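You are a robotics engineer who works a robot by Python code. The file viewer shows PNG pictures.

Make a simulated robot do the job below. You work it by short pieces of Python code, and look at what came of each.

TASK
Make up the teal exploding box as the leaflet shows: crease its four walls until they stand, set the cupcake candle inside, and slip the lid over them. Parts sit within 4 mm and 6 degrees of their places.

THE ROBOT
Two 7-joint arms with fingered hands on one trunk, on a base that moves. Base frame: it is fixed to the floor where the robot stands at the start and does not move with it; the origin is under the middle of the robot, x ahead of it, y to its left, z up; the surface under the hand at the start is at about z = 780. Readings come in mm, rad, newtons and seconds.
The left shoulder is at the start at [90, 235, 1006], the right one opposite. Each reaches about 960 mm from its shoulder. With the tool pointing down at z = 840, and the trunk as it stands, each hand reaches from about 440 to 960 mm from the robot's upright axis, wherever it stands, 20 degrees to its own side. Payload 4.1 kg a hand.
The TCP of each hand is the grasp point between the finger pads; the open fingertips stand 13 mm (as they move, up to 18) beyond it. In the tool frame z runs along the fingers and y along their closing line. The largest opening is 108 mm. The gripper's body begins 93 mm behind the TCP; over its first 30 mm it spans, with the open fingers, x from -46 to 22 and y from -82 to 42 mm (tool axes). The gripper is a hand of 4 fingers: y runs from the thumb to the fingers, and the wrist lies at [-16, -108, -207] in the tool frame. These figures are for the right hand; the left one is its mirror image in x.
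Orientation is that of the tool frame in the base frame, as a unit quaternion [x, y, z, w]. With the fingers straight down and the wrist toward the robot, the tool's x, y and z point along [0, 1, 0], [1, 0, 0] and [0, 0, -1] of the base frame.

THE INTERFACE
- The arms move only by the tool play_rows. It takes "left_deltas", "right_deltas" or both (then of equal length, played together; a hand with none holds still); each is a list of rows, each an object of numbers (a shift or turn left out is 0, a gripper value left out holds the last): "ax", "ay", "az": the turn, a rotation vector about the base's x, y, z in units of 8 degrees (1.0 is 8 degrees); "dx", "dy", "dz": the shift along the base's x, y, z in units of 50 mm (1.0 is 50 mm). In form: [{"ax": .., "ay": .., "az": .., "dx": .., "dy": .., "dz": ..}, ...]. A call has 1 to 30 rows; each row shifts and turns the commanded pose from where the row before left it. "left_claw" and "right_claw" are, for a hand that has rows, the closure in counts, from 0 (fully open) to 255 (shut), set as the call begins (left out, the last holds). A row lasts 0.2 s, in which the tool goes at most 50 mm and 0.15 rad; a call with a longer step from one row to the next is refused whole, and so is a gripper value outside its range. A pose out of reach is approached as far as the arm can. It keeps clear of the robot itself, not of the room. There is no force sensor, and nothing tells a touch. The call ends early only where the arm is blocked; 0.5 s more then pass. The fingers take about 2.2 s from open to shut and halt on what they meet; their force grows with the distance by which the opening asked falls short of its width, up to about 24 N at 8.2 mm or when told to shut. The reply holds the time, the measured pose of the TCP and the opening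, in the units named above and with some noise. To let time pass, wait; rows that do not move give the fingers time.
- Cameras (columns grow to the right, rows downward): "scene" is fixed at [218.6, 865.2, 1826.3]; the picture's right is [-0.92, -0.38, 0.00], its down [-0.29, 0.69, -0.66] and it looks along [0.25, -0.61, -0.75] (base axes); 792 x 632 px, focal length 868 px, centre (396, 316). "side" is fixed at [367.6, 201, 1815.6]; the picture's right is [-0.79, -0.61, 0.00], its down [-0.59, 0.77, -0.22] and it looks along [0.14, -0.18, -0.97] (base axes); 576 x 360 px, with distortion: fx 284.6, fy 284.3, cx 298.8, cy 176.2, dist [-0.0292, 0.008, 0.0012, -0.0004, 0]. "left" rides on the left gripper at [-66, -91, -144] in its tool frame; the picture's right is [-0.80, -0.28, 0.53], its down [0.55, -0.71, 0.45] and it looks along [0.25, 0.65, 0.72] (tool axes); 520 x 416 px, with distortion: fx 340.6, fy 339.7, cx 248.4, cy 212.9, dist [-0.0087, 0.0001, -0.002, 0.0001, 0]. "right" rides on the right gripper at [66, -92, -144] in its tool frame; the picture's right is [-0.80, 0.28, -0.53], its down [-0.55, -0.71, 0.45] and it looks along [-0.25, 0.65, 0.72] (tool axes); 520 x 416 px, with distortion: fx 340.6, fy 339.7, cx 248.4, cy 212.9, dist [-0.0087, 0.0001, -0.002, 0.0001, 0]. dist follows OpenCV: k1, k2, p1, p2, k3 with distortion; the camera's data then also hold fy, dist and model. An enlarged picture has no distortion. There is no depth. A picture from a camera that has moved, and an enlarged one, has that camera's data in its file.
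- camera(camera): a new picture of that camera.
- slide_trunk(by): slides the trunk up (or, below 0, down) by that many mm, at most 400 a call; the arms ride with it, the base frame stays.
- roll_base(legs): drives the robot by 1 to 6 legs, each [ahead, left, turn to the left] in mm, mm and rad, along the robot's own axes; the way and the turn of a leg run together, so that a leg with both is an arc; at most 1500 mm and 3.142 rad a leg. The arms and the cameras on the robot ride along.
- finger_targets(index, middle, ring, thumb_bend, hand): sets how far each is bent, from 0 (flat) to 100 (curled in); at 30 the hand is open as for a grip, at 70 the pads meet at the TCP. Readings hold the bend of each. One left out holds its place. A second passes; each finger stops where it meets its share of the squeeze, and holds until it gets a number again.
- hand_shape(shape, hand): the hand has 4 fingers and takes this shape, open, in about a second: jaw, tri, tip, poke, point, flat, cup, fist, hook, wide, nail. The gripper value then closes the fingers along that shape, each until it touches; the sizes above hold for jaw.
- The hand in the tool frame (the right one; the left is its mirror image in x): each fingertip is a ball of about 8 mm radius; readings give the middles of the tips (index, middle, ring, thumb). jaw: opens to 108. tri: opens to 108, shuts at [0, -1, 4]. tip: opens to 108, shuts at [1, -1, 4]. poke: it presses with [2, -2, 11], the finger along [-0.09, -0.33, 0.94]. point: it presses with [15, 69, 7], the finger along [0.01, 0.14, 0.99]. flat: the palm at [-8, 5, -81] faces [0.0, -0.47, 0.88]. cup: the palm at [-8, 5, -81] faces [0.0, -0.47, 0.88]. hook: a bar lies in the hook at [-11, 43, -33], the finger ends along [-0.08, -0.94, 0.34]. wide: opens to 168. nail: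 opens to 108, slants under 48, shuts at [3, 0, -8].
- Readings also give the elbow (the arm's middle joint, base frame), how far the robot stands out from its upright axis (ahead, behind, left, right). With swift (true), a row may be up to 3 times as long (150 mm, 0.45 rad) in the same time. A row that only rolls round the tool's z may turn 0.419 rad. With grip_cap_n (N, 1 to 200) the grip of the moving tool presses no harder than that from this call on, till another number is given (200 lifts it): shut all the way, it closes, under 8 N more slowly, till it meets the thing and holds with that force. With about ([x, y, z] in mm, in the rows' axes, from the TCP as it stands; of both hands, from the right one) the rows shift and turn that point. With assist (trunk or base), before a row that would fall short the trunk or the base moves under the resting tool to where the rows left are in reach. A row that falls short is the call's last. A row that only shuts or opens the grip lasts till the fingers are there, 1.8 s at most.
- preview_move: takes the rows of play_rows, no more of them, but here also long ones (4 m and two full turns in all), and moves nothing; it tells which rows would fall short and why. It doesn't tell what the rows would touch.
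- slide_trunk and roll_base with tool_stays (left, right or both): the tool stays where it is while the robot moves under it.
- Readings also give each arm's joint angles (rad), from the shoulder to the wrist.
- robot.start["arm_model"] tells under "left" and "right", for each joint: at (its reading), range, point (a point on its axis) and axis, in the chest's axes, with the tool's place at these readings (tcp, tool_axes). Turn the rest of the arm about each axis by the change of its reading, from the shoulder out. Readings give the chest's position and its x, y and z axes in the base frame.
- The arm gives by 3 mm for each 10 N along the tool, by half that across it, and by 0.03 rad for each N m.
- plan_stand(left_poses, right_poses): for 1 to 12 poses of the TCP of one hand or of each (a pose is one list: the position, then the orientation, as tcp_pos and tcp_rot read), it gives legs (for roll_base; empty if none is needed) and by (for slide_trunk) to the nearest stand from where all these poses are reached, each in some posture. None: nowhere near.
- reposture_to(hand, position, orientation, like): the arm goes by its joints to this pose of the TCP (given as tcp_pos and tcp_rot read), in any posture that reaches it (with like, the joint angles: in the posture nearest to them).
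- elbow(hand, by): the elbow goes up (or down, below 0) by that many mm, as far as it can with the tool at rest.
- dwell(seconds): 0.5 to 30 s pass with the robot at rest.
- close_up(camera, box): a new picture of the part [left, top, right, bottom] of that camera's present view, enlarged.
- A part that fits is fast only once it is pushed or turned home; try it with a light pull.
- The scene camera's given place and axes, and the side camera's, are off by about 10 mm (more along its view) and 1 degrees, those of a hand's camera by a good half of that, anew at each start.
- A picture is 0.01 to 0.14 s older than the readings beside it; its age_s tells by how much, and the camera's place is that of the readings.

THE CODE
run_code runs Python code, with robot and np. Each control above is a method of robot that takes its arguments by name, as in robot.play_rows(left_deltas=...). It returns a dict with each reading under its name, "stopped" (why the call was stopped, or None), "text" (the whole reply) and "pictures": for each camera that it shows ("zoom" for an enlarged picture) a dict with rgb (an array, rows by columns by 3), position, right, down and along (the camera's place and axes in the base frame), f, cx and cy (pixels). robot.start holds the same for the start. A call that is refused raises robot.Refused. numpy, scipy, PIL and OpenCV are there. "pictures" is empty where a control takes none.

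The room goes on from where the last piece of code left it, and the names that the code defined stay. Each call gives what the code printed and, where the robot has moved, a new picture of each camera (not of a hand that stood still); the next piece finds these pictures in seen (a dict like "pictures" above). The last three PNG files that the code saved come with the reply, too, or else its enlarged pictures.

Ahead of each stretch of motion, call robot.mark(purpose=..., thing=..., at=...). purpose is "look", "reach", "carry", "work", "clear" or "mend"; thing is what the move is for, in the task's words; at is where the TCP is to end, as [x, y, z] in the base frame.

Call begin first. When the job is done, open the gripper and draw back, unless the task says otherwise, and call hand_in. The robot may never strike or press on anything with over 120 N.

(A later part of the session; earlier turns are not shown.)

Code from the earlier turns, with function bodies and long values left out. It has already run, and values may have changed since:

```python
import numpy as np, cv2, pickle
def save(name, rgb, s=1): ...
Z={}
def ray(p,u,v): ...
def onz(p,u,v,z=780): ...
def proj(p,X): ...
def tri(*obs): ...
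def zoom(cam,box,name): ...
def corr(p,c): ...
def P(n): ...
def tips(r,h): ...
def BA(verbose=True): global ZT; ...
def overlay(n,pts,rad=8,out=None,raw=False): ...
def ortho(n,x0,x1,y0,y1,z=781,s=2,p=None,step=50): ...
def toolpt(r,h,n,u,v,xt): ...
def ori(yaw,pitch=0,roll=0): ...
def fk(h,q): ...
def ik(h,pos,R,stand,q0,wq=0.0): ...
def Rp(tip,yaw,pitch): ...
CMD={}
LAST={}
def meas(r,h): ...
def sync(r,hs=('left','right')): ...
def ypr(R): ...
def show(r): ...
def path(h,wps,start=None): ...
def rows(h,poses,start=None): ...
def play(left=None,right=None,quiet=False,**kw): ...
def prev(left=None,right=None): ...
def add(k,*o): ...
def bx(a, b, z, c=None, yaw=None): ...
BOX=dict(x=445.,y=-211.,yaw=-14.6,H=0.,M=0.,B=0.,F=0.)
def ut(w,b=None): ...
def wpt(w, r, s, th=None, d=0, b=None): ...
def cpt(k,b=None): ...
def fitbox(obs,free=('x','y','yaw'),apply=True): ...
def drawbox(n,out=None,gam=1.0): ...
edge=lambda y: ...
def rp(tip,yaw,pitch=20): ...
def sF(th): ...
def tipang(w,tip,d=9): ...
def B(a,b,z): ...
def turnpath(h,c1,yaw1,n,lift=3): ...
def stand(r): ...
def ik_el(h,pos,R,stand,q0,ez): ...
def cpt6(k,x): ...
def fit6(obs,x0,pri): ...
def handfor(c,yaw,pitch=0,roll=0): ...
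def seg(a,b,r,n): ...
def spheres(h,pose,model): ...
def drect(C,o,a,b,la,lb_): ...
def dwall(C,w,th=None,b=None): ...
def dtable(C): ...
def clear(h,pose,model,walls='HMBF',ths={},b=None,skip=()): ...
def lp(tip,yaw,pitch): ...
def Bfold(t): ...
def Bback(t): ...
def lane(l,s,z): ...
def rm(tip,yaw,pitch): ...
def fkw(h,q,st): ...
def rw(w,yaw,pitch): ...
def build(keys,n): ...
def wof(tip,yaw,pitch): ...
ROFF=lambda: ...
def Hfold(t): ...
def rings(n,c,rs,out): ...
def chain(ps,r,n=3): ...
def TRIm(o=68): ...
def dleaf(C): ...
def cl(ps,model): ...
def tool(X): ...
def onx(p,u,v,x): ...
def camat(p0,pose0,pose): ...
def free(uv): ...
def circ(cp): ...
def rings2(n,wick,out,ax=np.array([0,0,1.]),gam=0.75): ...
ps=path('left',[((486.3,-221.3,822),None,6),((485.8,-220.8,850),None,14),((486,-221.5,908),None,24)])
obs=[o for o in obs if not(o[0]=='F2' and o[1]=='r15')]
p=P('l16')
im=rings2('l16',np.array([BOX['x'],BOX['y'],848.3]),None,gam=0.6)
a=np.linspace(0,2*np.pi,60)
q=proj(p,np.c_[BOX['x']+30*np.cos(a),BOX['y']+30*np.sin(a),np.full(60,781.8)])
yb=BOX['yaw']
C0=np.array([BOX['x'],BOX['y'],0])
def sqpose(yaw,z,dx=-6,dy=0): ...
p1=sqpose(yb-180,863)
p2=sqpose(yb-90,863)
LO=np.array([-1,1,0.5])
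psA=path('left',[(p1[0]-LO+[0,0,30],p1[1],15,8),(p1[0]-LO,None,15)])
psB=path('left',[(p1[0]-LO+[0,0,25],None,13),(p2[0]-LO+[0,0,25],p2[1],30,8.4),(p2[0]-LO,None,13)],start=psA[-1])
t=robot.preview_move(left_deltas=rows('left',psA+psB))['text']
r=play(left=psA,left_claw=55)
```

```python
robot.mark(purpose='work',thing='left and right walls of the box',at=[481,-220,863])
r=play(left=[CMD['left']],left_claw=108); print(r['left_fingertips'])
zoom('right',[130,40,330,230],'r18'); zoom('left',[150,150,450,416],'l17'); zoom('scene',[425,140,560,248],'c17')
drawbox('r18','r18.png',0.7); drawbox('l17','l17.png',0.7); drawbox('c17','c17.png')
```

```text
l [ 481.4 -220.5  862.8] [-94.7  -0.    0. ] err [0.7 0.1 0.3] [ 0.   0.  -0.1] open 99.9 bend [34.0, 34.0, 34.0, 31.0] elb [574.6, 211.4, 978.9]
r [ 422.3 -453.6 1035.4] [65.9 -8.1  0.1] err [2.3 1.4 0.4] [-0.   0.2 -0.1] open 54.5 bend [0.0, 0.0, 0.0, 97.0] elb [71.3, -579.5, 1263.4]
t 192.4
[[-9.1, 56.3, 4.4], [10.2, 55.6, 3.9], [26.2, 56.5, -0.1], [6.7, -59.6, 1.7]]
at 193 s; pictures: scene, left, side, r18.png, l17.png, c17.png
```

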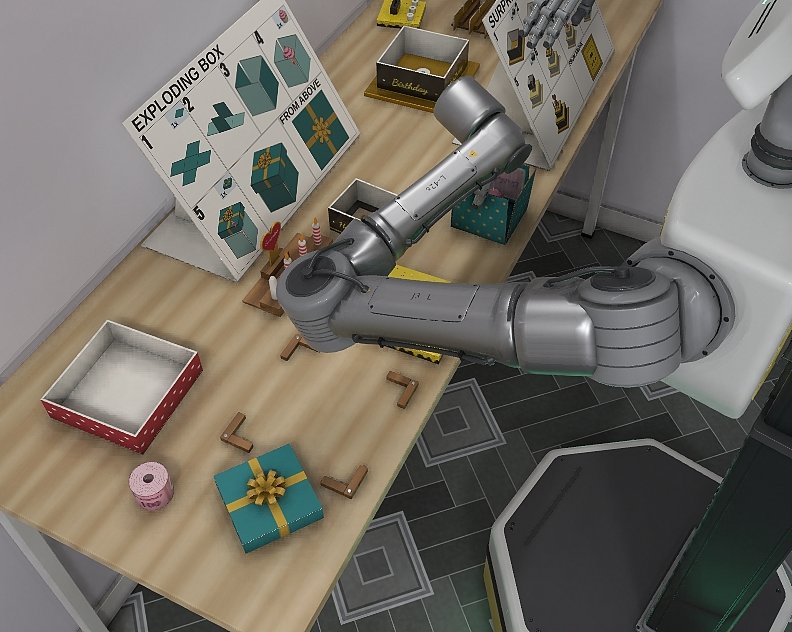

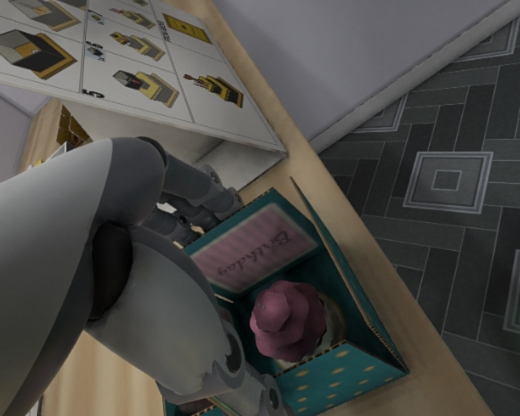

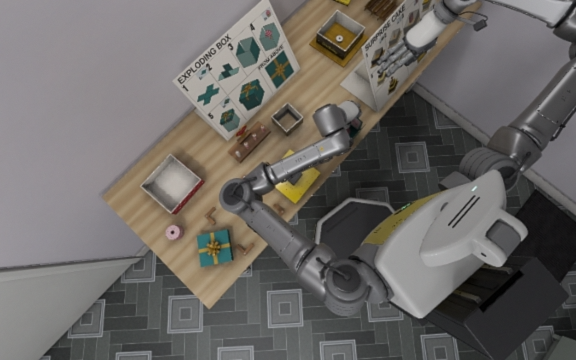

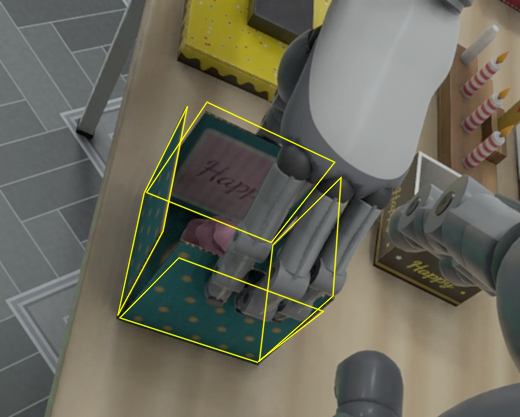

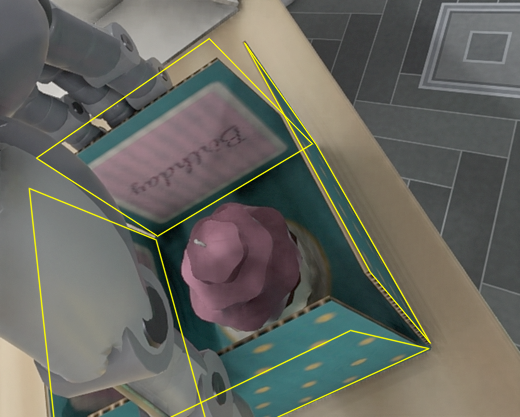

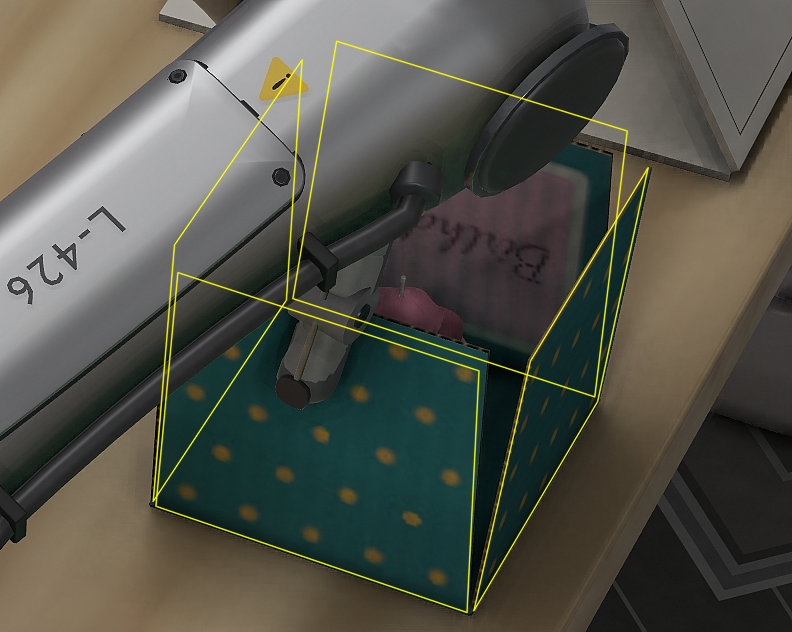

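```python
obs=[('B2','l17',218,58),('H1','l17',331,297),('M1','l17',245,42),('M2','l17',370,274),('cMH','l17',430,346),('B2','c17',612,152),('H1','c17',489,350),('M1','c17',649,167),('M2','c17',529,363),('cMH','c17',471,613),('cHF','c17',152,505),('cBM','c17',599,402),('H1','r18',205,110),('B2','r18',183,242)]
fitbox(obs,free=('x','y','yaw','H','M','B'))
print(tri((P('l17'),195,241),(P('c17'),402,278)))
rc=robot.camera(camera='left'); print({k:rc[k] for k in rc if k in('left_opening','left_fingertips','clock')})
```

```text
{'x': 485.8, 'y': -220.0, 'yaw': 85.4, 'H': 92.4, 'M': 86.5, 'B': 92.3, 'F': 90.0}
[('B2', 'l17', [-0.3, -0.4]), ('H1', 'l17', [0.8, 0.2]), ('M1', 'l17', [-0.2, 0.2]), ('M2', 'l17', [0.1, -0.6]), ('cMH', 'l17', [0.2, 0.6]), ('B2', 'c17', [0.2, 0.0]), ('H1', 'c17', [0.2, 0.4]), ('M1', 'c17', [-0.3, 0.1]), ('M2', 'c17', [0.4, -0.6]), ('cMH', 'c17', [-0.5, 0.0]), ('cHF', 'c17', [-0.4, -0.5]), ('cBM', 'c17', [-0.4, -0.9]), ('H1', 'r18', [-0.1, 1.3]), ('B2', 'r18', [-0.6, -0.7])]
(array([ 484.3, -220.9,  847.8]), [0.4, 0.4])
{}
at 193 s; pictures: none, as the robot has not moved
```

```python
robot.mark(purpose='reach',thing='near and far walls of the box',at=[float(v) for v in p2[0].round()])
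LO=np.array([-0.5,0.7,0.3])
psB=path('left',[(p1[0]+[1,-1,8],None,8),(p1[0]+[1,-1,26],None,18),(p2[0]-LO+[0,0,26],p2[1],30,8.4),(p2[0]-LO,None,13)])
r=play(left=psB,left_claw=55); print(tips(r,'left').round(1))
zoom('left',[150,150,450,416],'l18')
robot.mark(purpose='work',thing='near and far walls of the box',at=[float(v) for v in p2[0].round()])
r=play(left=[CMD['left']],left_claw=108); print(r['left_fingertips'])
zoom('right',[130,40,330,230],'r19'); zoom('left',[150,150,450,416],'l19'); zoom('scene',[425,140,560,248],'c18')
save('ov1.png',np.hstack([drawbox('l18',None,0.7),drawbox('l19',None,0.7)])); drawbox('r19','r19.png',0.7); drawbox('c18','c18.png')
```

```text
l [ 484.4 -225.2  862.8] [-4.6 -0.2 -0. ] err [-1.3  1.6  0.1] [0.  0.2 0. ] open 132.0 bend [25.0, 24.0, 23.0, 0.0] elb [570.6, 77.6, 1137.3]
r [ 422.2 -453.8 1035.6] [66.  -8.   0.2] err [2.2 1.2 0.6] [ 0.1  0.2 -0.1] open 54.5 bend [0.0, 0.0, 0.0, 95.0] elb [71.3, -578.0, 1256.5]
t 196.2
[[ 556.9 -239.8  866.4]
 [ 559.5 -220.9  865.4]
 [ 561.1 -204.   869.3]
 [ 413.2 -210.9  866.9]]
l [ 484.5 -225.   862.9] [-4.8 -0.   0. ] err [-1.2  1.8  0.2] [ 0.   0.  -0.2] open 97.8 bend [35.0, 35.0, 34.0, 33.0] elb [570.1, 79.1, 1136.8]
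r [ 422.3 -453.6 1035.4] [65.9 -8.1  0.1] err [2.3 1.4 0.4] [-0.   0.2 -0.1] open 54.6 bend [0.0, 0.0, 0.0, 97.0] elb [71.3, -578.0, 1256.5]
t 197.7
[[-9.2, 54.4, 3.9], [9.5, 56.5, 3.9], [27.0, 57.3, -0.2], [6.8, -56.1, 2.8]]
at 198 s; pictures: scene, left, side, ov1.png, r19.png, c18.png
```

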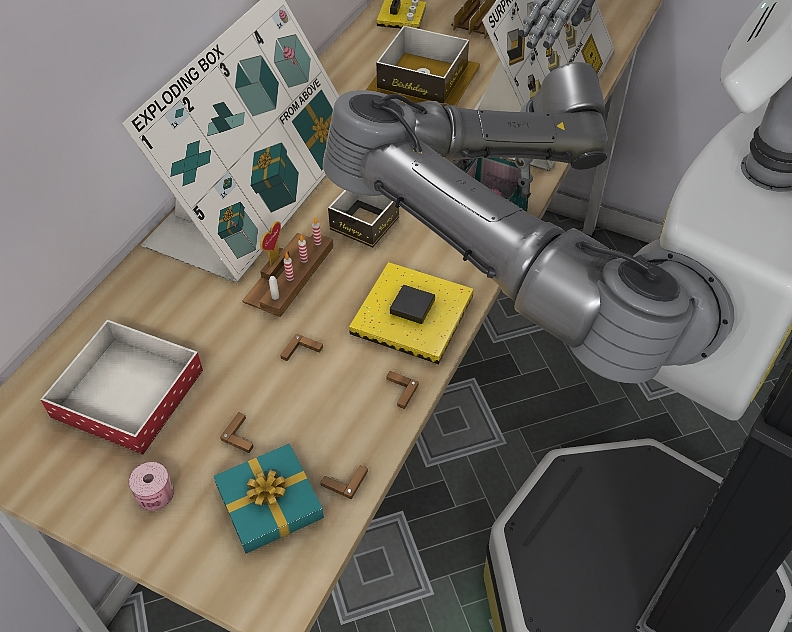

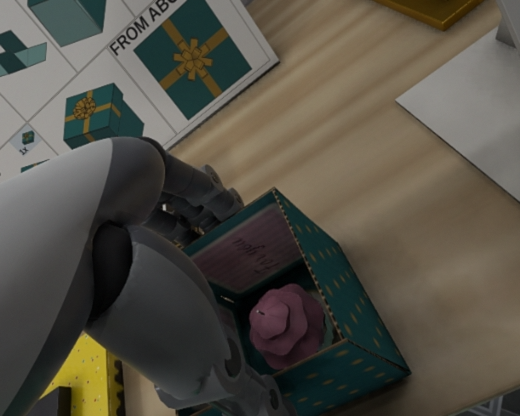

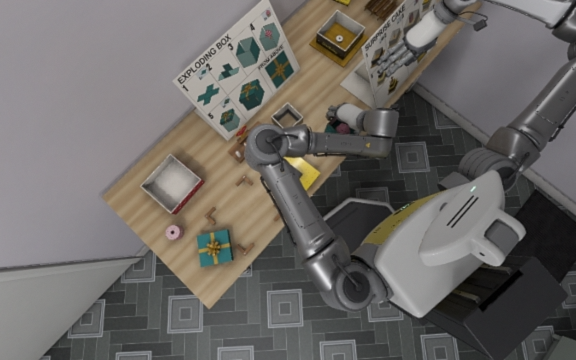

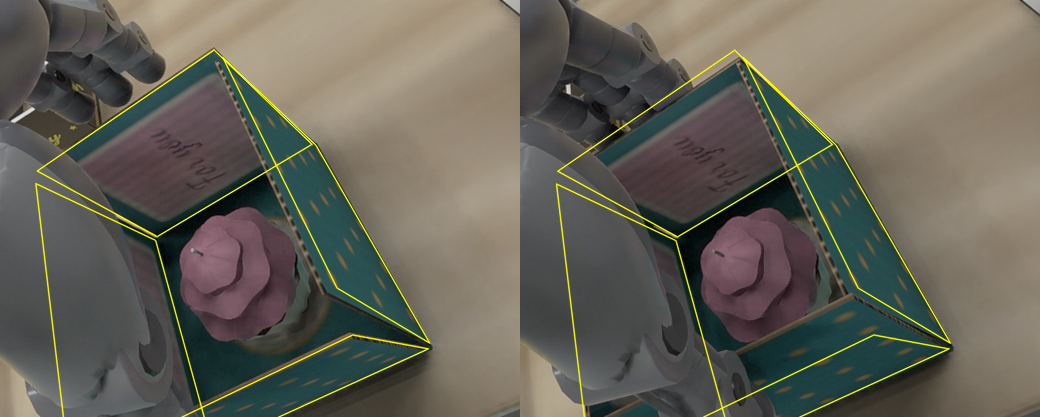

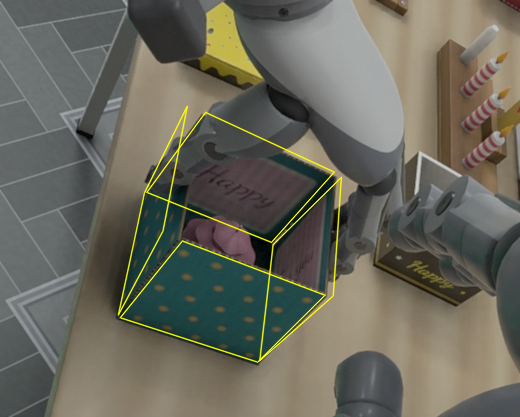

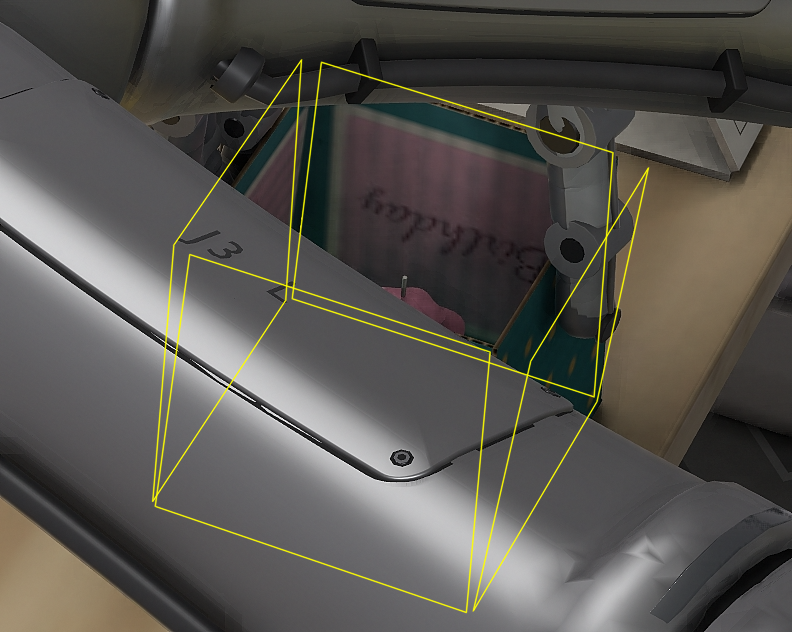

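```python
zoom('scene',[190,410,380,570],'lid1'); zoom('side',[175,205,265,275],'lid2')
save('ortho.png',ortho('lid1',470,720,290,520,z=785,s=3,step=50))
```

```text
at 198 s; pictures: lid1.png, lid2.png, ortho.png
```

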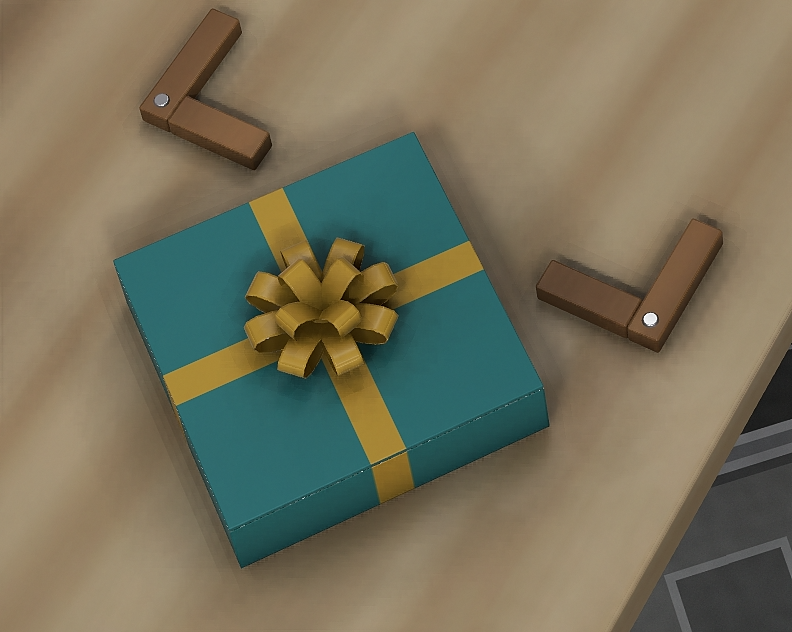

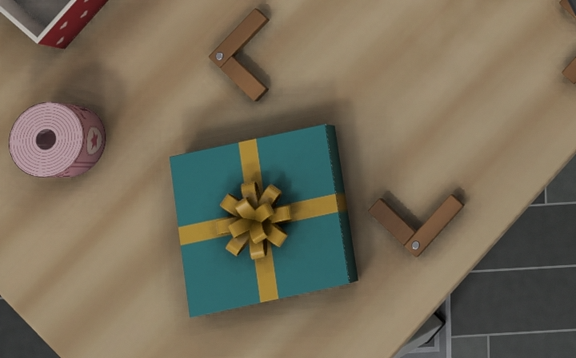

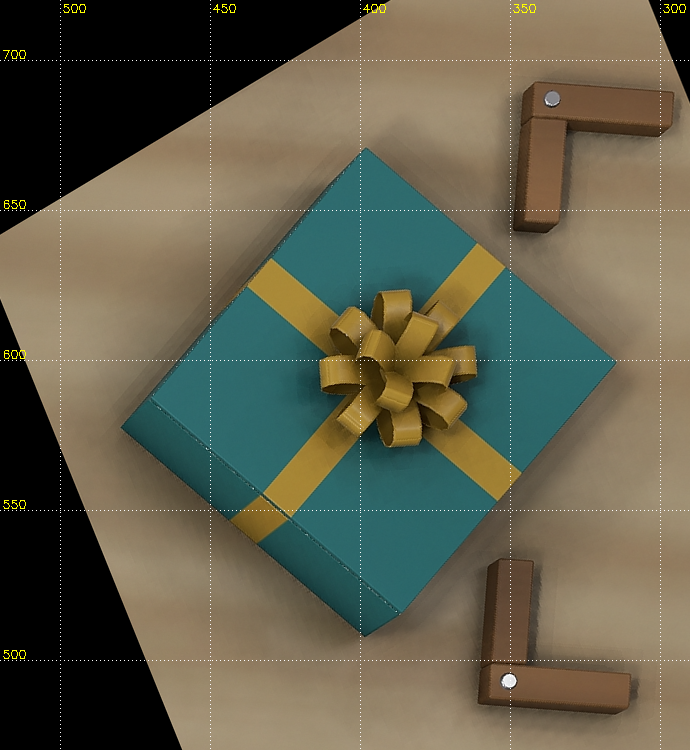

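```python
a,b=P('lid1'),P('lid2')
LC=[]
for u1,u2 in[((415,132),(326,125)),((113,260),(169,157)),((229,531),(190,317)),((544,387),(349,283))]:
    X_,e=tri((a,*u1),(b,*u2)); LC.append(X_); print(X_,e)
LC=np.array(LC); LID=LC.mean(0); d=np.roll(LC,-1,0)-LC; print(LID,np.linalg.norm(d,axis=1),np.degrees(np.arctan2(d[:,1],d[:,0])))
print(onz(a,242,568),onz(a,549,425),onz(b,335,125),onz(b,357,281))
ly=np.mean((np.degrees(np.arctan2(d[:,1],d[:,0]))%90))-90; print(ly)
Rl=ori(ly); gl=np.r_[LID[:2],799.5]+Rl.apply([-6,0,0])
c=CMD['left'][0]
psC=path('left',[(c+[0,0,10],None,10),(c+[0,0,40],None,30),((520,-100,930),ori(-12),48),((575,340,900),Rl,50),(gl+[0,0,45],None,40)])
psD=path('left',[(gl,None,15)],start=psC[-1])
print(len(psC)); t=robot.preview_move(left_deltas=rows('left',psC+psD))['text']; print(t)
q=np.array(LAST['r']['left_joint angles'])
for po in (psC+psD)[::3]:
    q,e,m,j,el,wr=ik('left',*po,stand(LAST['r']),q); print(po[0].round(),round(e),round(m,2),j+1,el.round(),wr.round())
```

```text
[590.  326.3 807.6] [0.3, 0.3]
[660.9 408.1 807.7] [0.1, 0.1]
[579.7 477.9 805.9] [0.0, 0.0]
[509.2 396.2 806.6] [0.2, 0.2]
[585.  402.1 806.9] [108.2 107.1 107.9 106.8] [  49.1  139.3 -130.8  -40.9]
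[579.  478.1 780. ] [509.3 396.1 780. ] [590.7 325.8 780. ] [509.6 397.  780. ]
-40.82224758254568
17
left hand would fall short: row 6, 7, 8, 9, 10, 11, 12, 13, 14, 15, 16, 17 (row 6: joint 3, 4 at its end (1 is at the shoulder); short by 13.0 mm and 0.017 rad; another posture of the arm reaches the last pose; with assist the robot looks for a place from which the rows are in reach)
left fingertips at the last pose, as now bent (base frame): [[615.0, 357.0, 796.0], [628.0, 371.0, 796.0], [641.0, 382.0, 800.0], [542.0, 441.0, 797.0]]
[ 486. -227.  873.] 0 0.36 4 [ 543.   58. 1233.] [ 379. -202. 1080.]
[ 509. -142.  921.] 0 0.11 4 [ 562.  162. 1270.] [ 405. -108. 1128.]
[532.  -2. 923.] 34 0.0 3 [ 456.  216. 1419.] [ 475.   20. 1138.]
[551. 144. 913.] 59 0.0 3 [ 428.  479. 1301.] [ 548.  211. 1124.]
[569. 291. 903.] 15 0.0 4 [ 246.  599. 1121.] [ 513.  382. 1111.]
[579. 378. 863.] 0 0.1 4 [ 237.  578. 1247.] [ 508.  461. 1070.]
[581. 398. 814.] 0 0.31 4 [ 279.  569. 1254.] [ 510.  481. 1021.]
at 198 s; pictures: scene, side
```

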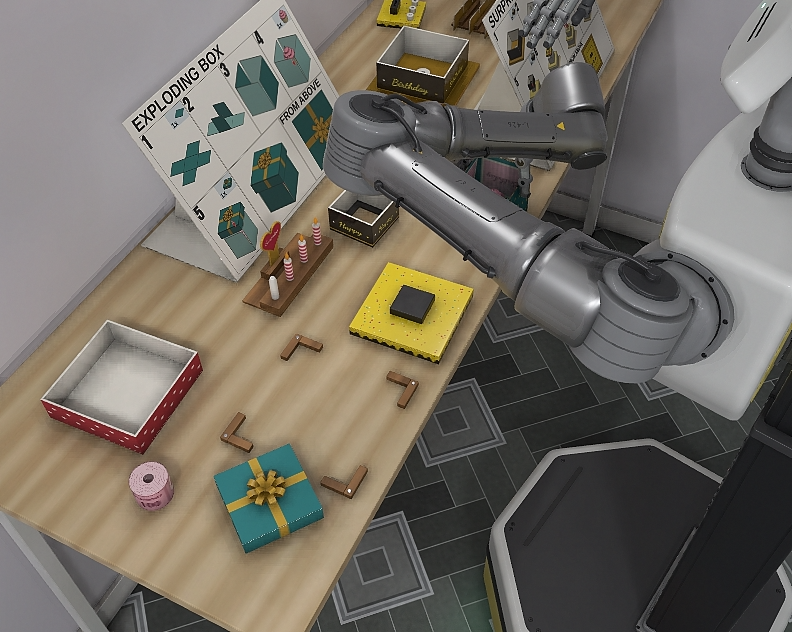

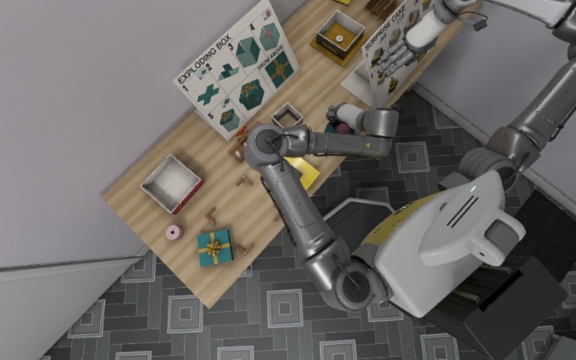

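```python
from scipy.interpolate import PchipInterpolator as PC
def curve(wps,step=45,da=7.5):
    # wps: (x,y,z,yaw); smooth path, evenly stepped
    W=np.array(wps,float); s=np.r_[0,np.cumsum(np.linalg.norm(np.diff(W[:,:3],axis=0),axis=1))]; f=PC(s,W); ss=np.linspace(0,s[-1],400); Q=f(ss)
    L=np.r_[0,np.cumsum(np.maximum(np.linalg.norm(np.diff(Q[:,:3],axis=0),axis=1)/step,np.abs(np.diff(Q[:,3]))/da))]; n=int(np.ceil(L[-1]))
    return [(q[:3],ori(q[3])) for q in f(np.interp(np.linspace(0,L[-1],n+1)[1:],L,ss))]
psC=path('left',[(c+[0,0,10],None,10),(c+[0,0,40],None,30)])+curve([(*(c+[0,0,40]),-4.6),(570,-110,925,-25),(650,80,925,-42),(640,260,905,-42),(590,380,865,ly),(*(gl+[0,0,40]),ly)])
psD=path('left',[(gl,None,15)],start=psC[-1])
print(len(psC)); t=robot.preview_move(left_deltas=rows('left',psC+psD))['text']; print(t)
q=np.array(LAST['r']['left_joint angles'])
for po in (psC+psD)[::2]:
    q,e,m,j,el,wr=ik('left',*po,stand(LAST['r']),q); print(po[0].round(),round(e),round(m,2),j+1,el.round(),wr.round())
```

```text
18
every row is in reach
left fingertips at the last pose, as now bent (base frame): [[615.0, 357.0, 796.0], [629.0, 371.0, 796.0], [641.0, 382.0, 800.0], [543.0, 441.0, 797.0]]
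[ 486. -227.  873.] 0 0.36 4 [ 543.   58. 1233.] [ 379. -202. 1080.]
[ 513. -194.  912.] 0 0.26 4 [ 559.  122. 1255.] [ 411. -156. 1119.]
[ 563. -122.  925.] 0 0.13 4 [ 583.  248. 1218.] [ 470.  -64. 1132.]
[607. -45. 925.] 0 0.09 4 [ 565.  365. 1173.] [ 526.   27. 1132.]
[643.  35. 925.] 0 0.1 4 [ 517.  456. 1144.] [ 572.  118. 1132.]
[649. 123. 923.] 0 0.08 4 [ 450.  525. 1122.] [ 580.  207. 1130.]
[645. 210. 913.] 0 0.1 4 [ 374.  573. 1113.] [ 575.  295. 1120.]
[631. 296. 898.] 0 0.14 4 [ 310.  559. 1257.] [ 561.  380. 1105.]
[595. 371. 871.] 0 0.13 4 [ 268.  555. 1285.] [ 523.  454. 1078.]
[581. 398. 826.] 0 0.3 4 [ 277.  563. 1266.] [ 510.  481. 1033.]
[581. 398. 800.] 0 0.35 4 [ 281.  576. 1237.] [ 510.  481. 1007.]
at 198 s; pictures: scene, side
```

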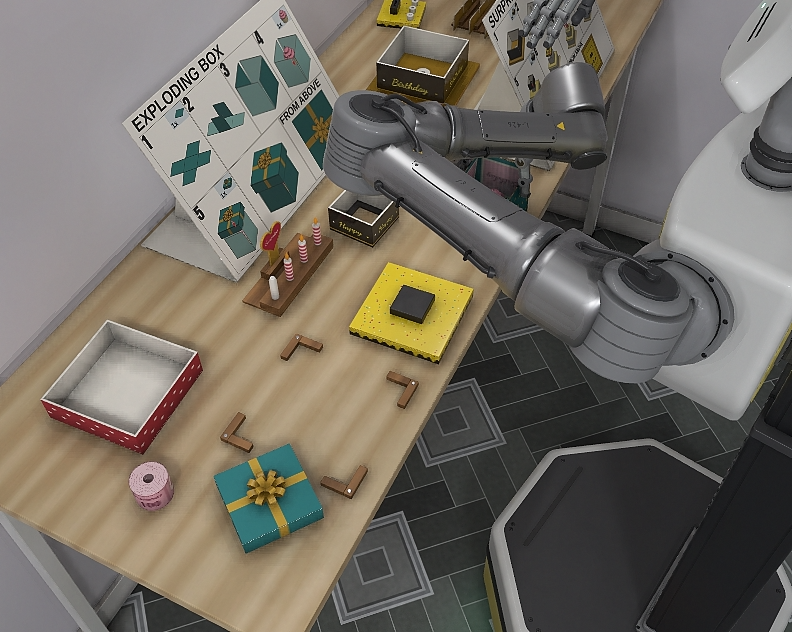

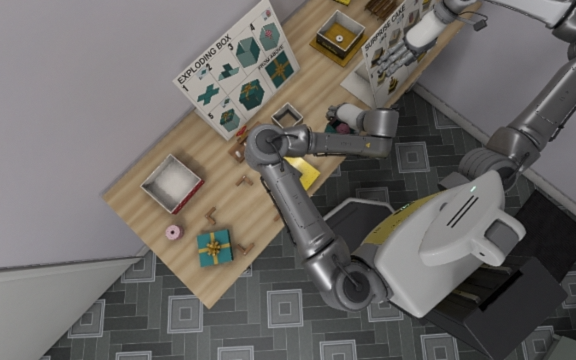

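```python
robot.mark(purpose='clear',thing='walls of the box',at=[486,-227,903])
r=play(left=[CMD['left']]+psC[:2],left_claw=55)
zoom('right',[130,40,330,230],'r20'); zoom('left',[170,170,450,416],'l20')
drawbox('r20','r20.png',0.7); save('l20.png',(255*(Z['l20']['rgb']/255.)**0.7).astype(np.uint8))
```

```text
l [ 486.  -225.   903.9] [-4.8  0.1 -0.1] err [0.3 1.8 1.2] [-0.1 -0.1 -0.2] open 131.8 bend [25.0, 24.0, 23.0, 0.0] elb [567.8, 78.9, 1179.9]
r [ 422.2 -453.5 1035.6] [66.  -8.   0.2] err [2.2 1.5 0.6] [ 0.1  0.2 -0.1] open 54.6 bend [0.0, 0.0, 0.0, 95.0] elb [69.8, -577.7, 1257.3]
t 199.2
at 199 s; pictures: scene, left, side, r20.png, l20.png
```

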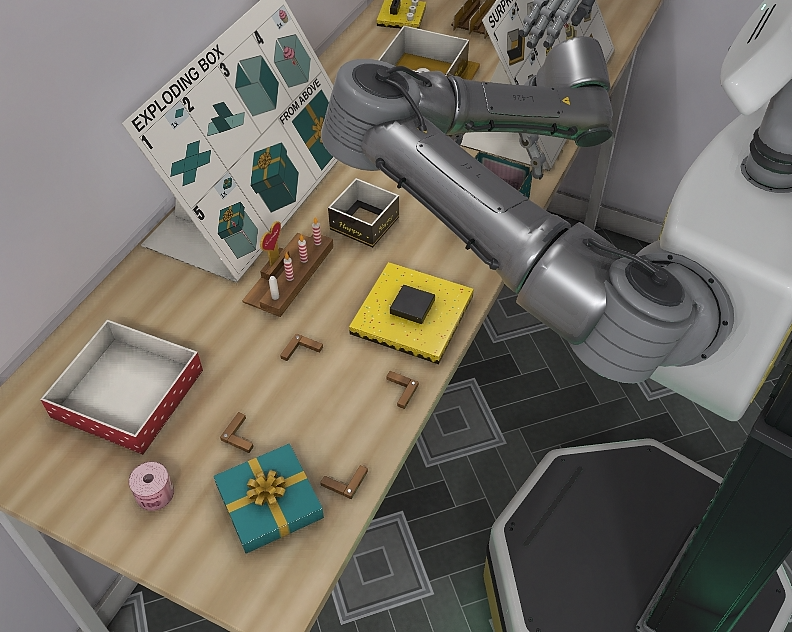

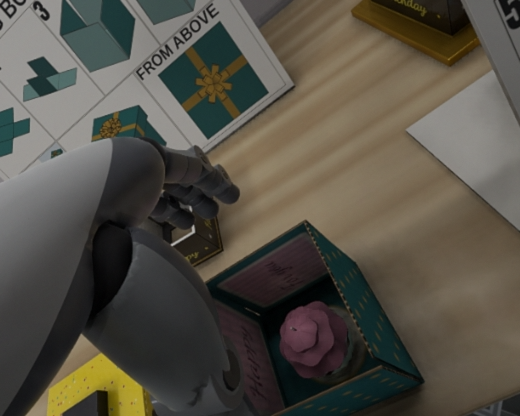

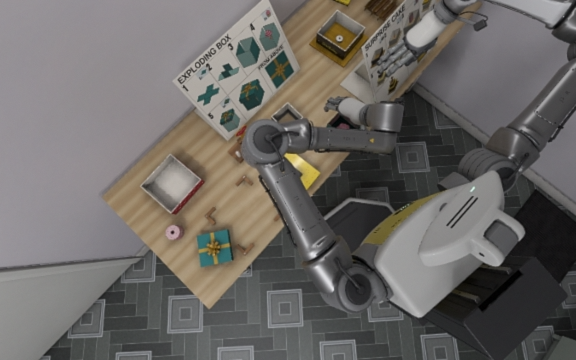

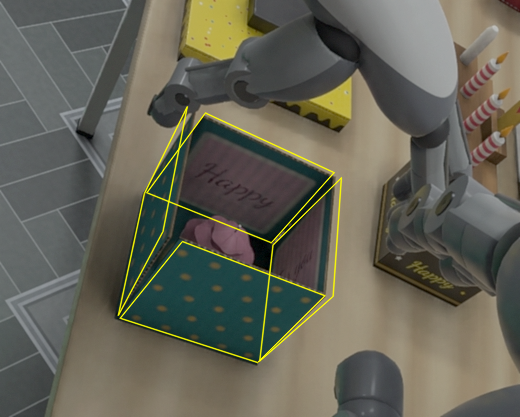

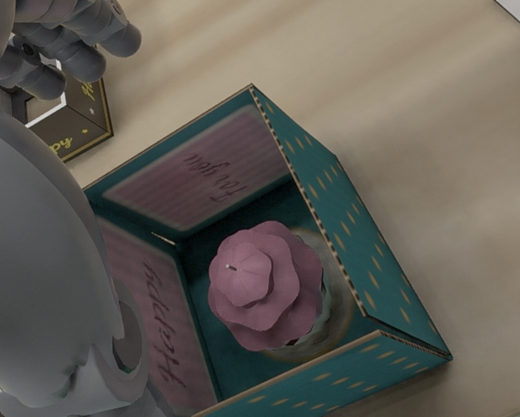

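```python
obs=[('F2','l20',252,84),('B1','l20',250,90),('B2','l20',365,316),('M1','l20',381,331),('cBM','l20',452,358),('cFB','l20',337,157),('M2','r20',192,111),('M1','r20',172,235)]
obs=obs[:7]
fitbox(obs,free=('M','B','F'))
ok=all(89<BOX[w]<95 for w in 'HMBF'); print(ok)
if ok:
    robot.mark(purpose='reach',thing='lid',at=[float(v) for v in gl.round()])
    r=play(left=psC[2:]); print(r['left_fingertips'],r['left_joint angles'])
    zoom('scene',[425,140,560,248],'c19'); zoom('side',[308,102,380,152],'s18'); zoom('left',[100,120,480,416],'l21')
```

```text
{'x': 485.8, 'y': -220.0, 'yaw': 85.4, 'H': 92.4, 'M': 88.8, 'B': 94.0, 'F': 94.0}
[('F2', 'l20', [-0.5, 0.3]), ('B1', 'l20', [-1.1, -2.3]), ('B2', 'l20', [-0.4, -3.0]), ('M1', 'l20', [-0.1, 0.1]), ('cBM', 'l20', [-2.3, -3.5]), ('cFB', 'l20', [-3.6, -3.3]), ('M2', 'r20', [0.5, -1.3])]
False
at 199 s; pictures: none, as the robot has not moved
```

```python
print(Z['l20']['position'],Z['l20'].get('age_s'))
zoom('left',[170,170,450,416],'l22'); print(Z['l22']['position'],Z['l22'].get('age_s'))
zoom('right',[155,75,275,215],'r21'); zoom('scene',[425,140,560,248],'c19')
drawbox('l22','l22.png',0.7); save('r21.png',(255*(Z['r21']['rgb']/255.)**0.7).astype(np.uint8)); drawbox('c19','c19.png')
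```

```text
[ 387.3 -282.4 1048.5] 0.035
[ 387.3 -282.4 1048.5] 0.035
at 199 s; pictures: l22.png, r21.png, c19.png
```

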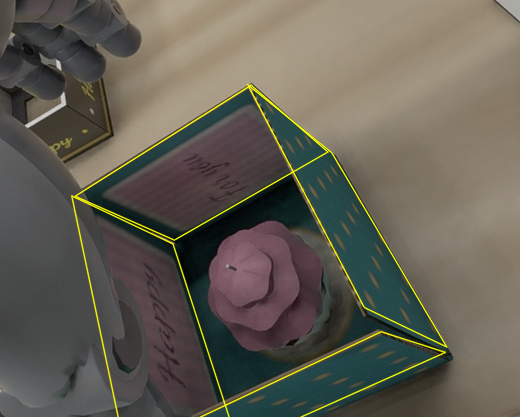

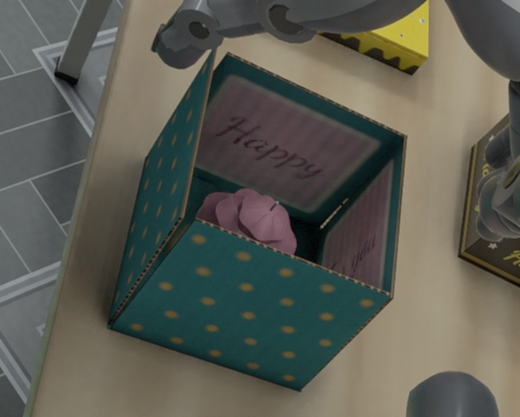

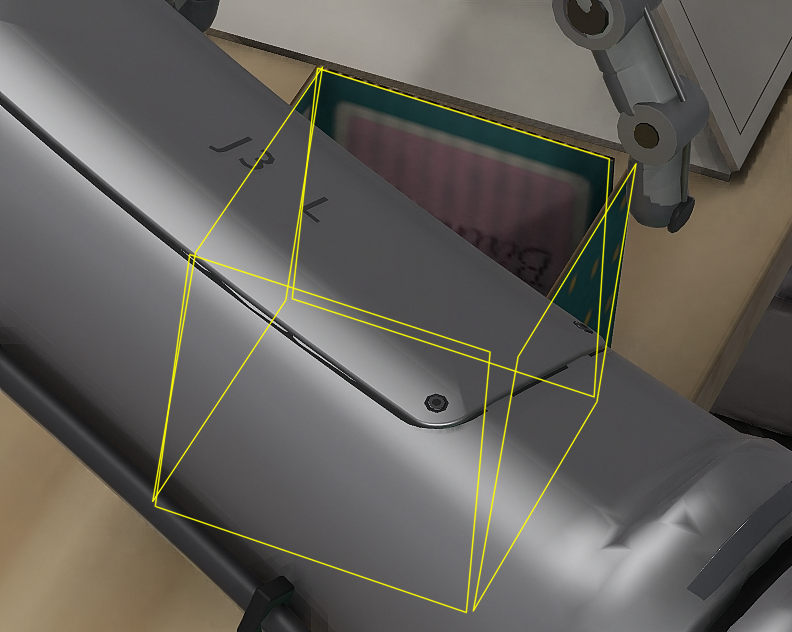

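```python
obs=[(k,'c19',u,v) for k,u,v in[('M1',634,164),('B2',612,157),('B1',320,66),('F2',316,66)]]+[(k,'r21',u,v) for k,u,v in[('M2',213,48),('M1',183,219),('B2',194,222),('B1',391,297),('H1',229,53),('H2',405,134),('F1',406,137),('F2',393,293),('cBM',109,325),('cFB',300,390)]]
fitbox(obs,free=('H','M','B','F'),apply=False)
fitbox(obs,free=('x','y','yaw','H','M','B','F'))
for w in 'HMBF': print(w,round(50.75+94.5*np.cos(np.radians(BOX[w])),1))
```

```text
{'x': 485.8, 'y': -220.0, 'yaw': 85.4, 'H': 94.1, 'M': 89.2, 'B': 92.7, 'F': 92.9}
[('M1', 'c19', [-0.2, -0.4]), ('B2', 'c19', [-0.1, -1.0]), ('B1', 'c19', [0.0, -0.9]), ('F2', 'c19', [0.1, -0.4]), ('M2', 'r21', [0.7, -2.0]), ('M1', 'r21', [-0.1, -2.5]), ('B2', 'r21', [1.9, -0.2]), ('B1', 'r21', [0.6, -0.8]), ('H1', 'r21', [-0.1, -0.0]), ('H2', 'r21', [-0.4, -0.0]), ('F1', 'r21', [-0.1, -2.3]), ('F2', 'r21', [0.4, 0.3]), ('cBM', 'r21', [1.0, -0.0]), ('cFB', 'r21', [1.2, -1.2])]
{'x': 485.4, 'y': -221.2, 'yaw': 85.2, 'H': 93.5, 'M': 89.6, 'B': 93.5, 'F': 92.6}
[('M1', 'c19', [0.1, -1.1]), ('B2', 'c19', [0.4, -0.7]), ('B1', 'c19', [0.6, -0.7]), ('F2', 'c19', [0.7, -1.3]), ('M2', 'r21', [1.0, -1.0]), ('M1', 'r21', [-0.2, -1.6]), ('B2', 'r21', [1.4, -0.6]), ('B1', 'r21', [0.1, -0.9]), ('H1', 'r21', [-0.3, -0.2]), ('H2', 'r21', [-0.6, 0.1]), ('F1', 'r21', [0.1, -1.1]), ('F2', 'r21', [0.3, 1.4]), ('cBM', 'r21', [0.2, 0.7]), ('cFB', 'r21', [0.6, -0.2])]
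H 45.1
M 51.5
B 45.0
F 46.5
at 199 s; pictures: none, as the robot has not moved
```

```python
robot.mark(purpose='reach',thing='lid',at=[float(v) for v in gl.round()])
r=play(left=psC[2:]); print(r['left_fingertips'],r['left_joint angles'])
zoom('scene',[425,140,560,248],'c20'); zoom('side',[308,102,380,152],'s18'); zoom('left',[100,120,480,416],'l23')
```

```text
l [578.4 399.6 842.2] [-40.8  -0.1  -0.2] err [-2.6  2.   2.7] [-0.1  0.2  0. ] open 131.8 bend [25.0, 24.0, 23.0, 0.0] elb [232.6, 590.9, 1225.4]
r [ 422.  -452.9 1036.9] [65.9 -8.1  0.1] err [2.  2.1 1.9] [-0.   0.2 -0.1] open 54.4 bend [0.0, 0.0, 0.0, 97.0] elb [71.4, -578.4, 1257.2]
t 203.6
[[-9.1, 73.4, -4.4], [10.4, 74.0, -2.4], [26.8, 74.3, -6.7], [9.0, -73.8, -3.7]] [1.307, 2.164, -1.845, 2.372, 1.548, -0.367, -0.03]
at 204 s; pictures: scene, left, side, c20.png, s18.png, l23.png
```

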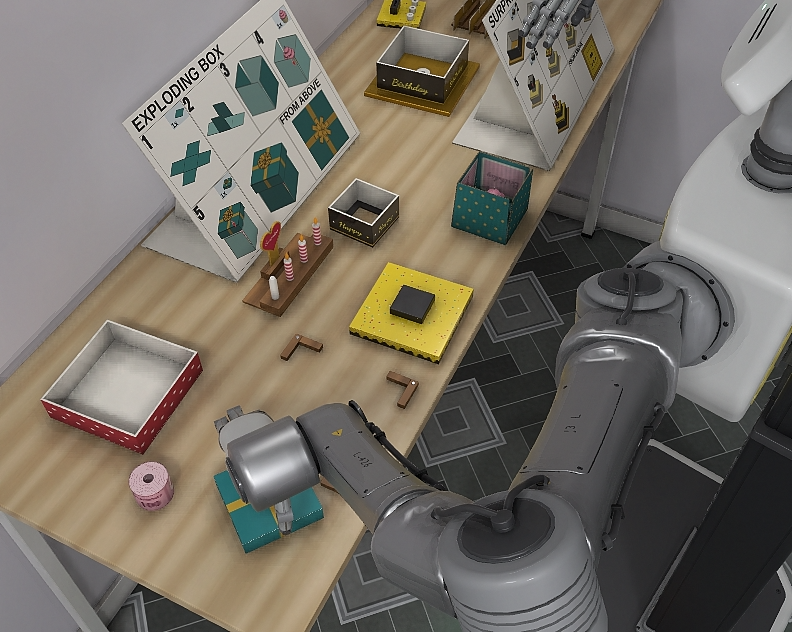

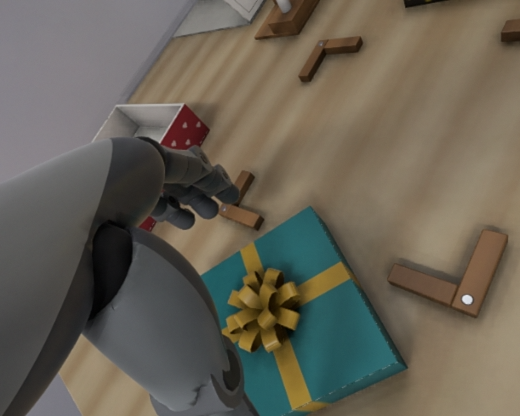

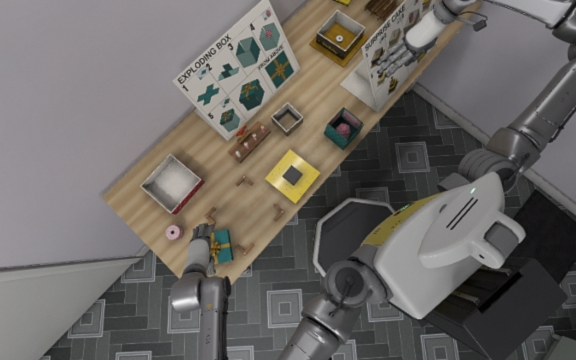

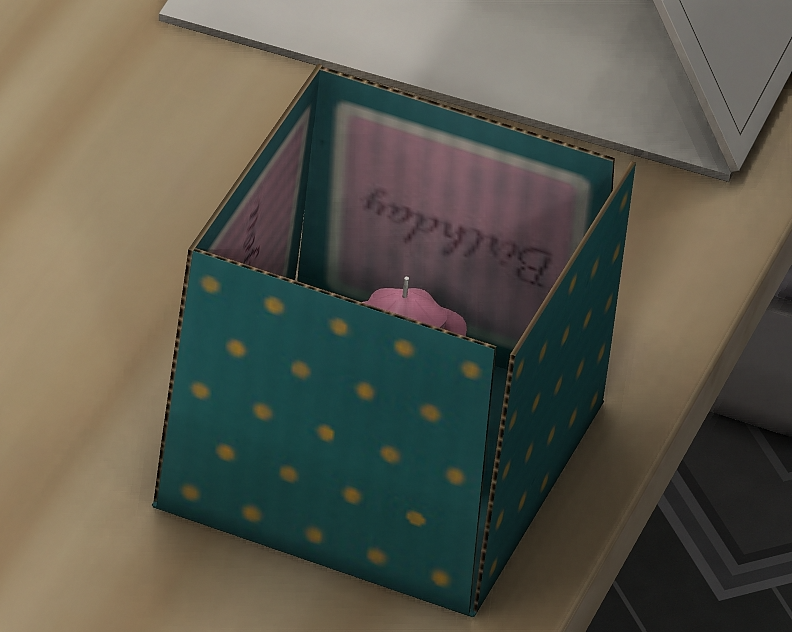

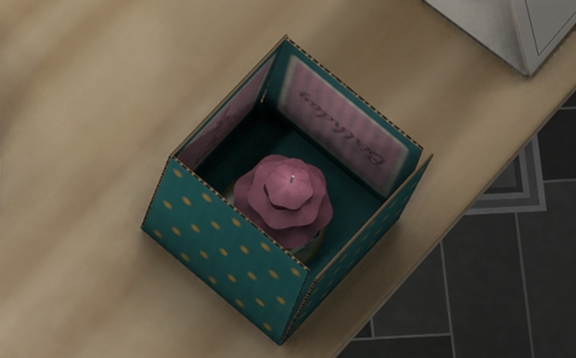

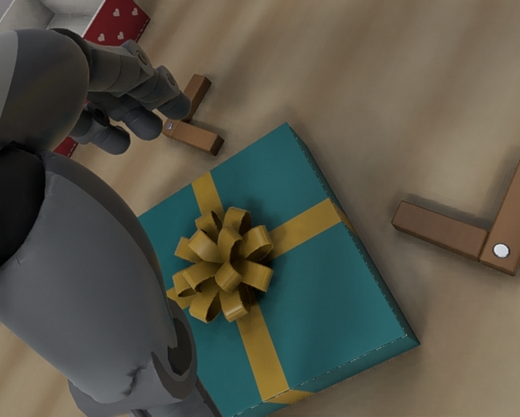

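```python
obs=[(k,'c20',u,v) for k,u,v in [('B1',322,67),('B2',613,157),('F2',319,65),('F1',190,249),('H2',194,250),('H1',496,347),('M2',512,355),('M1',634,162),('cHF',154,505),('cMH',475,614),('cBM',603,401)]]+\
[(k,'s18',u,v) for k,u,v in [('B1',287,38),('B2',423,148),('F1',169,157),('H2',173,157),('H1',307,268),('M1',432,155),('cHF',141,228),('cMH',283,344)]]
fitbox(obs,free=('x','y','yaw','H','M','B','F'))
print('wick',tri((P('c20'),406,279),(P('s18'),292,176)), onz(P('c20'),406,279,848.3),onz(P('s18'),292,176,848.3))
for w in 'HMBF': print(w,round(50.75+94.5*np.cos(np.radians(BOX[w])),1))
p=P('l23'); print(onz(p,288,122,807)-LC[0],onz(p,413,330,807)-LC[3])
```

```text
{'x': 484.8, 'y': -220.1, 'yaw': 85.2, 'H': 93.8, 'M': 90.0, 'B': 93.6, 'F': 92.5}
[('B1', 'c20', [0.0, -0.1]), ('B2', 'c20', [0.2, 0.2]), ('F2', 'c20', [-0.2, -0.2]), ('F1', 'c20', [0.1, 0.1]), ('H2', 'c20', [0.6, -0.1]), ('H1', 'c20', [0.0, 0.1]), ('M2', 'c20', [0.6, -0.0]), ('M1', 'c20', [-0.3, 0.1]), ('cHF', 'c20', [0.0, -0.5]), ('cMH', 'c20', [-0.8, -0.0]), ('cBM', 'c20', [-0.4, -0.3]), ('B1', 's18', [-0.1, -0.3]), ('B2', 's18', [-0.2, 0.0]), ('F1', 's18', [0.4, -0.2]), ('H2', 's18', [-0.0, 0.2]), ('H1', 's18', [1.2, 1.6]), ('M1', 's18', [0.0, -0.4]), ('cHF', 's18', [-0.0, -0.3]), ('cMH', 's18', [-1.8, 0.9])]
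wick (array([ 482.8, -220.2,  848.2]), [0.2, 0.2]) [ 482.6 -220.1  848.3] [ 483.  -220.1  848.3]
H 44.5
M 50.8
B 44.8
F 46.7
[ 1.9  0.9 -0.6] [-0.  -0.6  0.4]
at 204 s; pictures: none, as the robot has not moved
```

```python
ps=path('left',[(gl-np.array([-2,1.5,1.5]),None,15)])
r=play(left=ps); print(tips(r,'left').round(1))
r=play(left=[CMD['left']],left_claw=255,grip_cap_n=8); print(r['left_fingertips'])
zoom('left',[150,120,520,416],'l24'); zoom('scene',[190,410,380,570],'lid3'); zoom('side',[175,205,265,275],'lid4')
```

```text
l [581.8 396.5 797.2] [-40.8  -0.1  -0.3] err [-1.2  0.4 -0.8] [-0.1  0.3  0. ] open 131.8 bend [25.0, 24.0, 23.0, 0.0] elb [262.5, 588.8, 1218.7]
r [ 422.3 -452.6 1036.9] [65.9 -8.1  0.1] err [2.3 2.4 1.9] [-0.   0.2 -0.1] open 54.4 bend [0.0, 0.0, 0.0, 96.0] elb [71.4, -578.4, 1257.2]
t 204.6
[[631.4 341.6 801.5]
 [644.6 356.  799.4]
 [655.6 368.2 803.6]
 [533.4 450.6 802.3]]
l [582.  398.  798.7] [-40.8  -0.1  -0.2] err [-1.   1.9  0.7] [-0.1  0.2  0. ] open 108.4 bend [30.0, 33.0, 33.0, 33.0] elb [261.7, 585.9, 1220.3]
r [ 421.9 -452.9 1037. ] [65.9 -8.1  0.1] err [1.9 2.1 2. ] [-0.   0.2 -0.1] open 54.9 bend [0.0, 0.0, 0.0, 97.0] elb [71.4, -578.4, 1257.2]
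t 206.3
[[-8.7, 61.7, 4.7], [10.1, 58.0, 4.2], [27.9, 58.2, 1.0], [8.1, -63.5, 1.2]]
at 206 s; pictures: scene, left, side, l24.png, lid3.png, lid4.png
```

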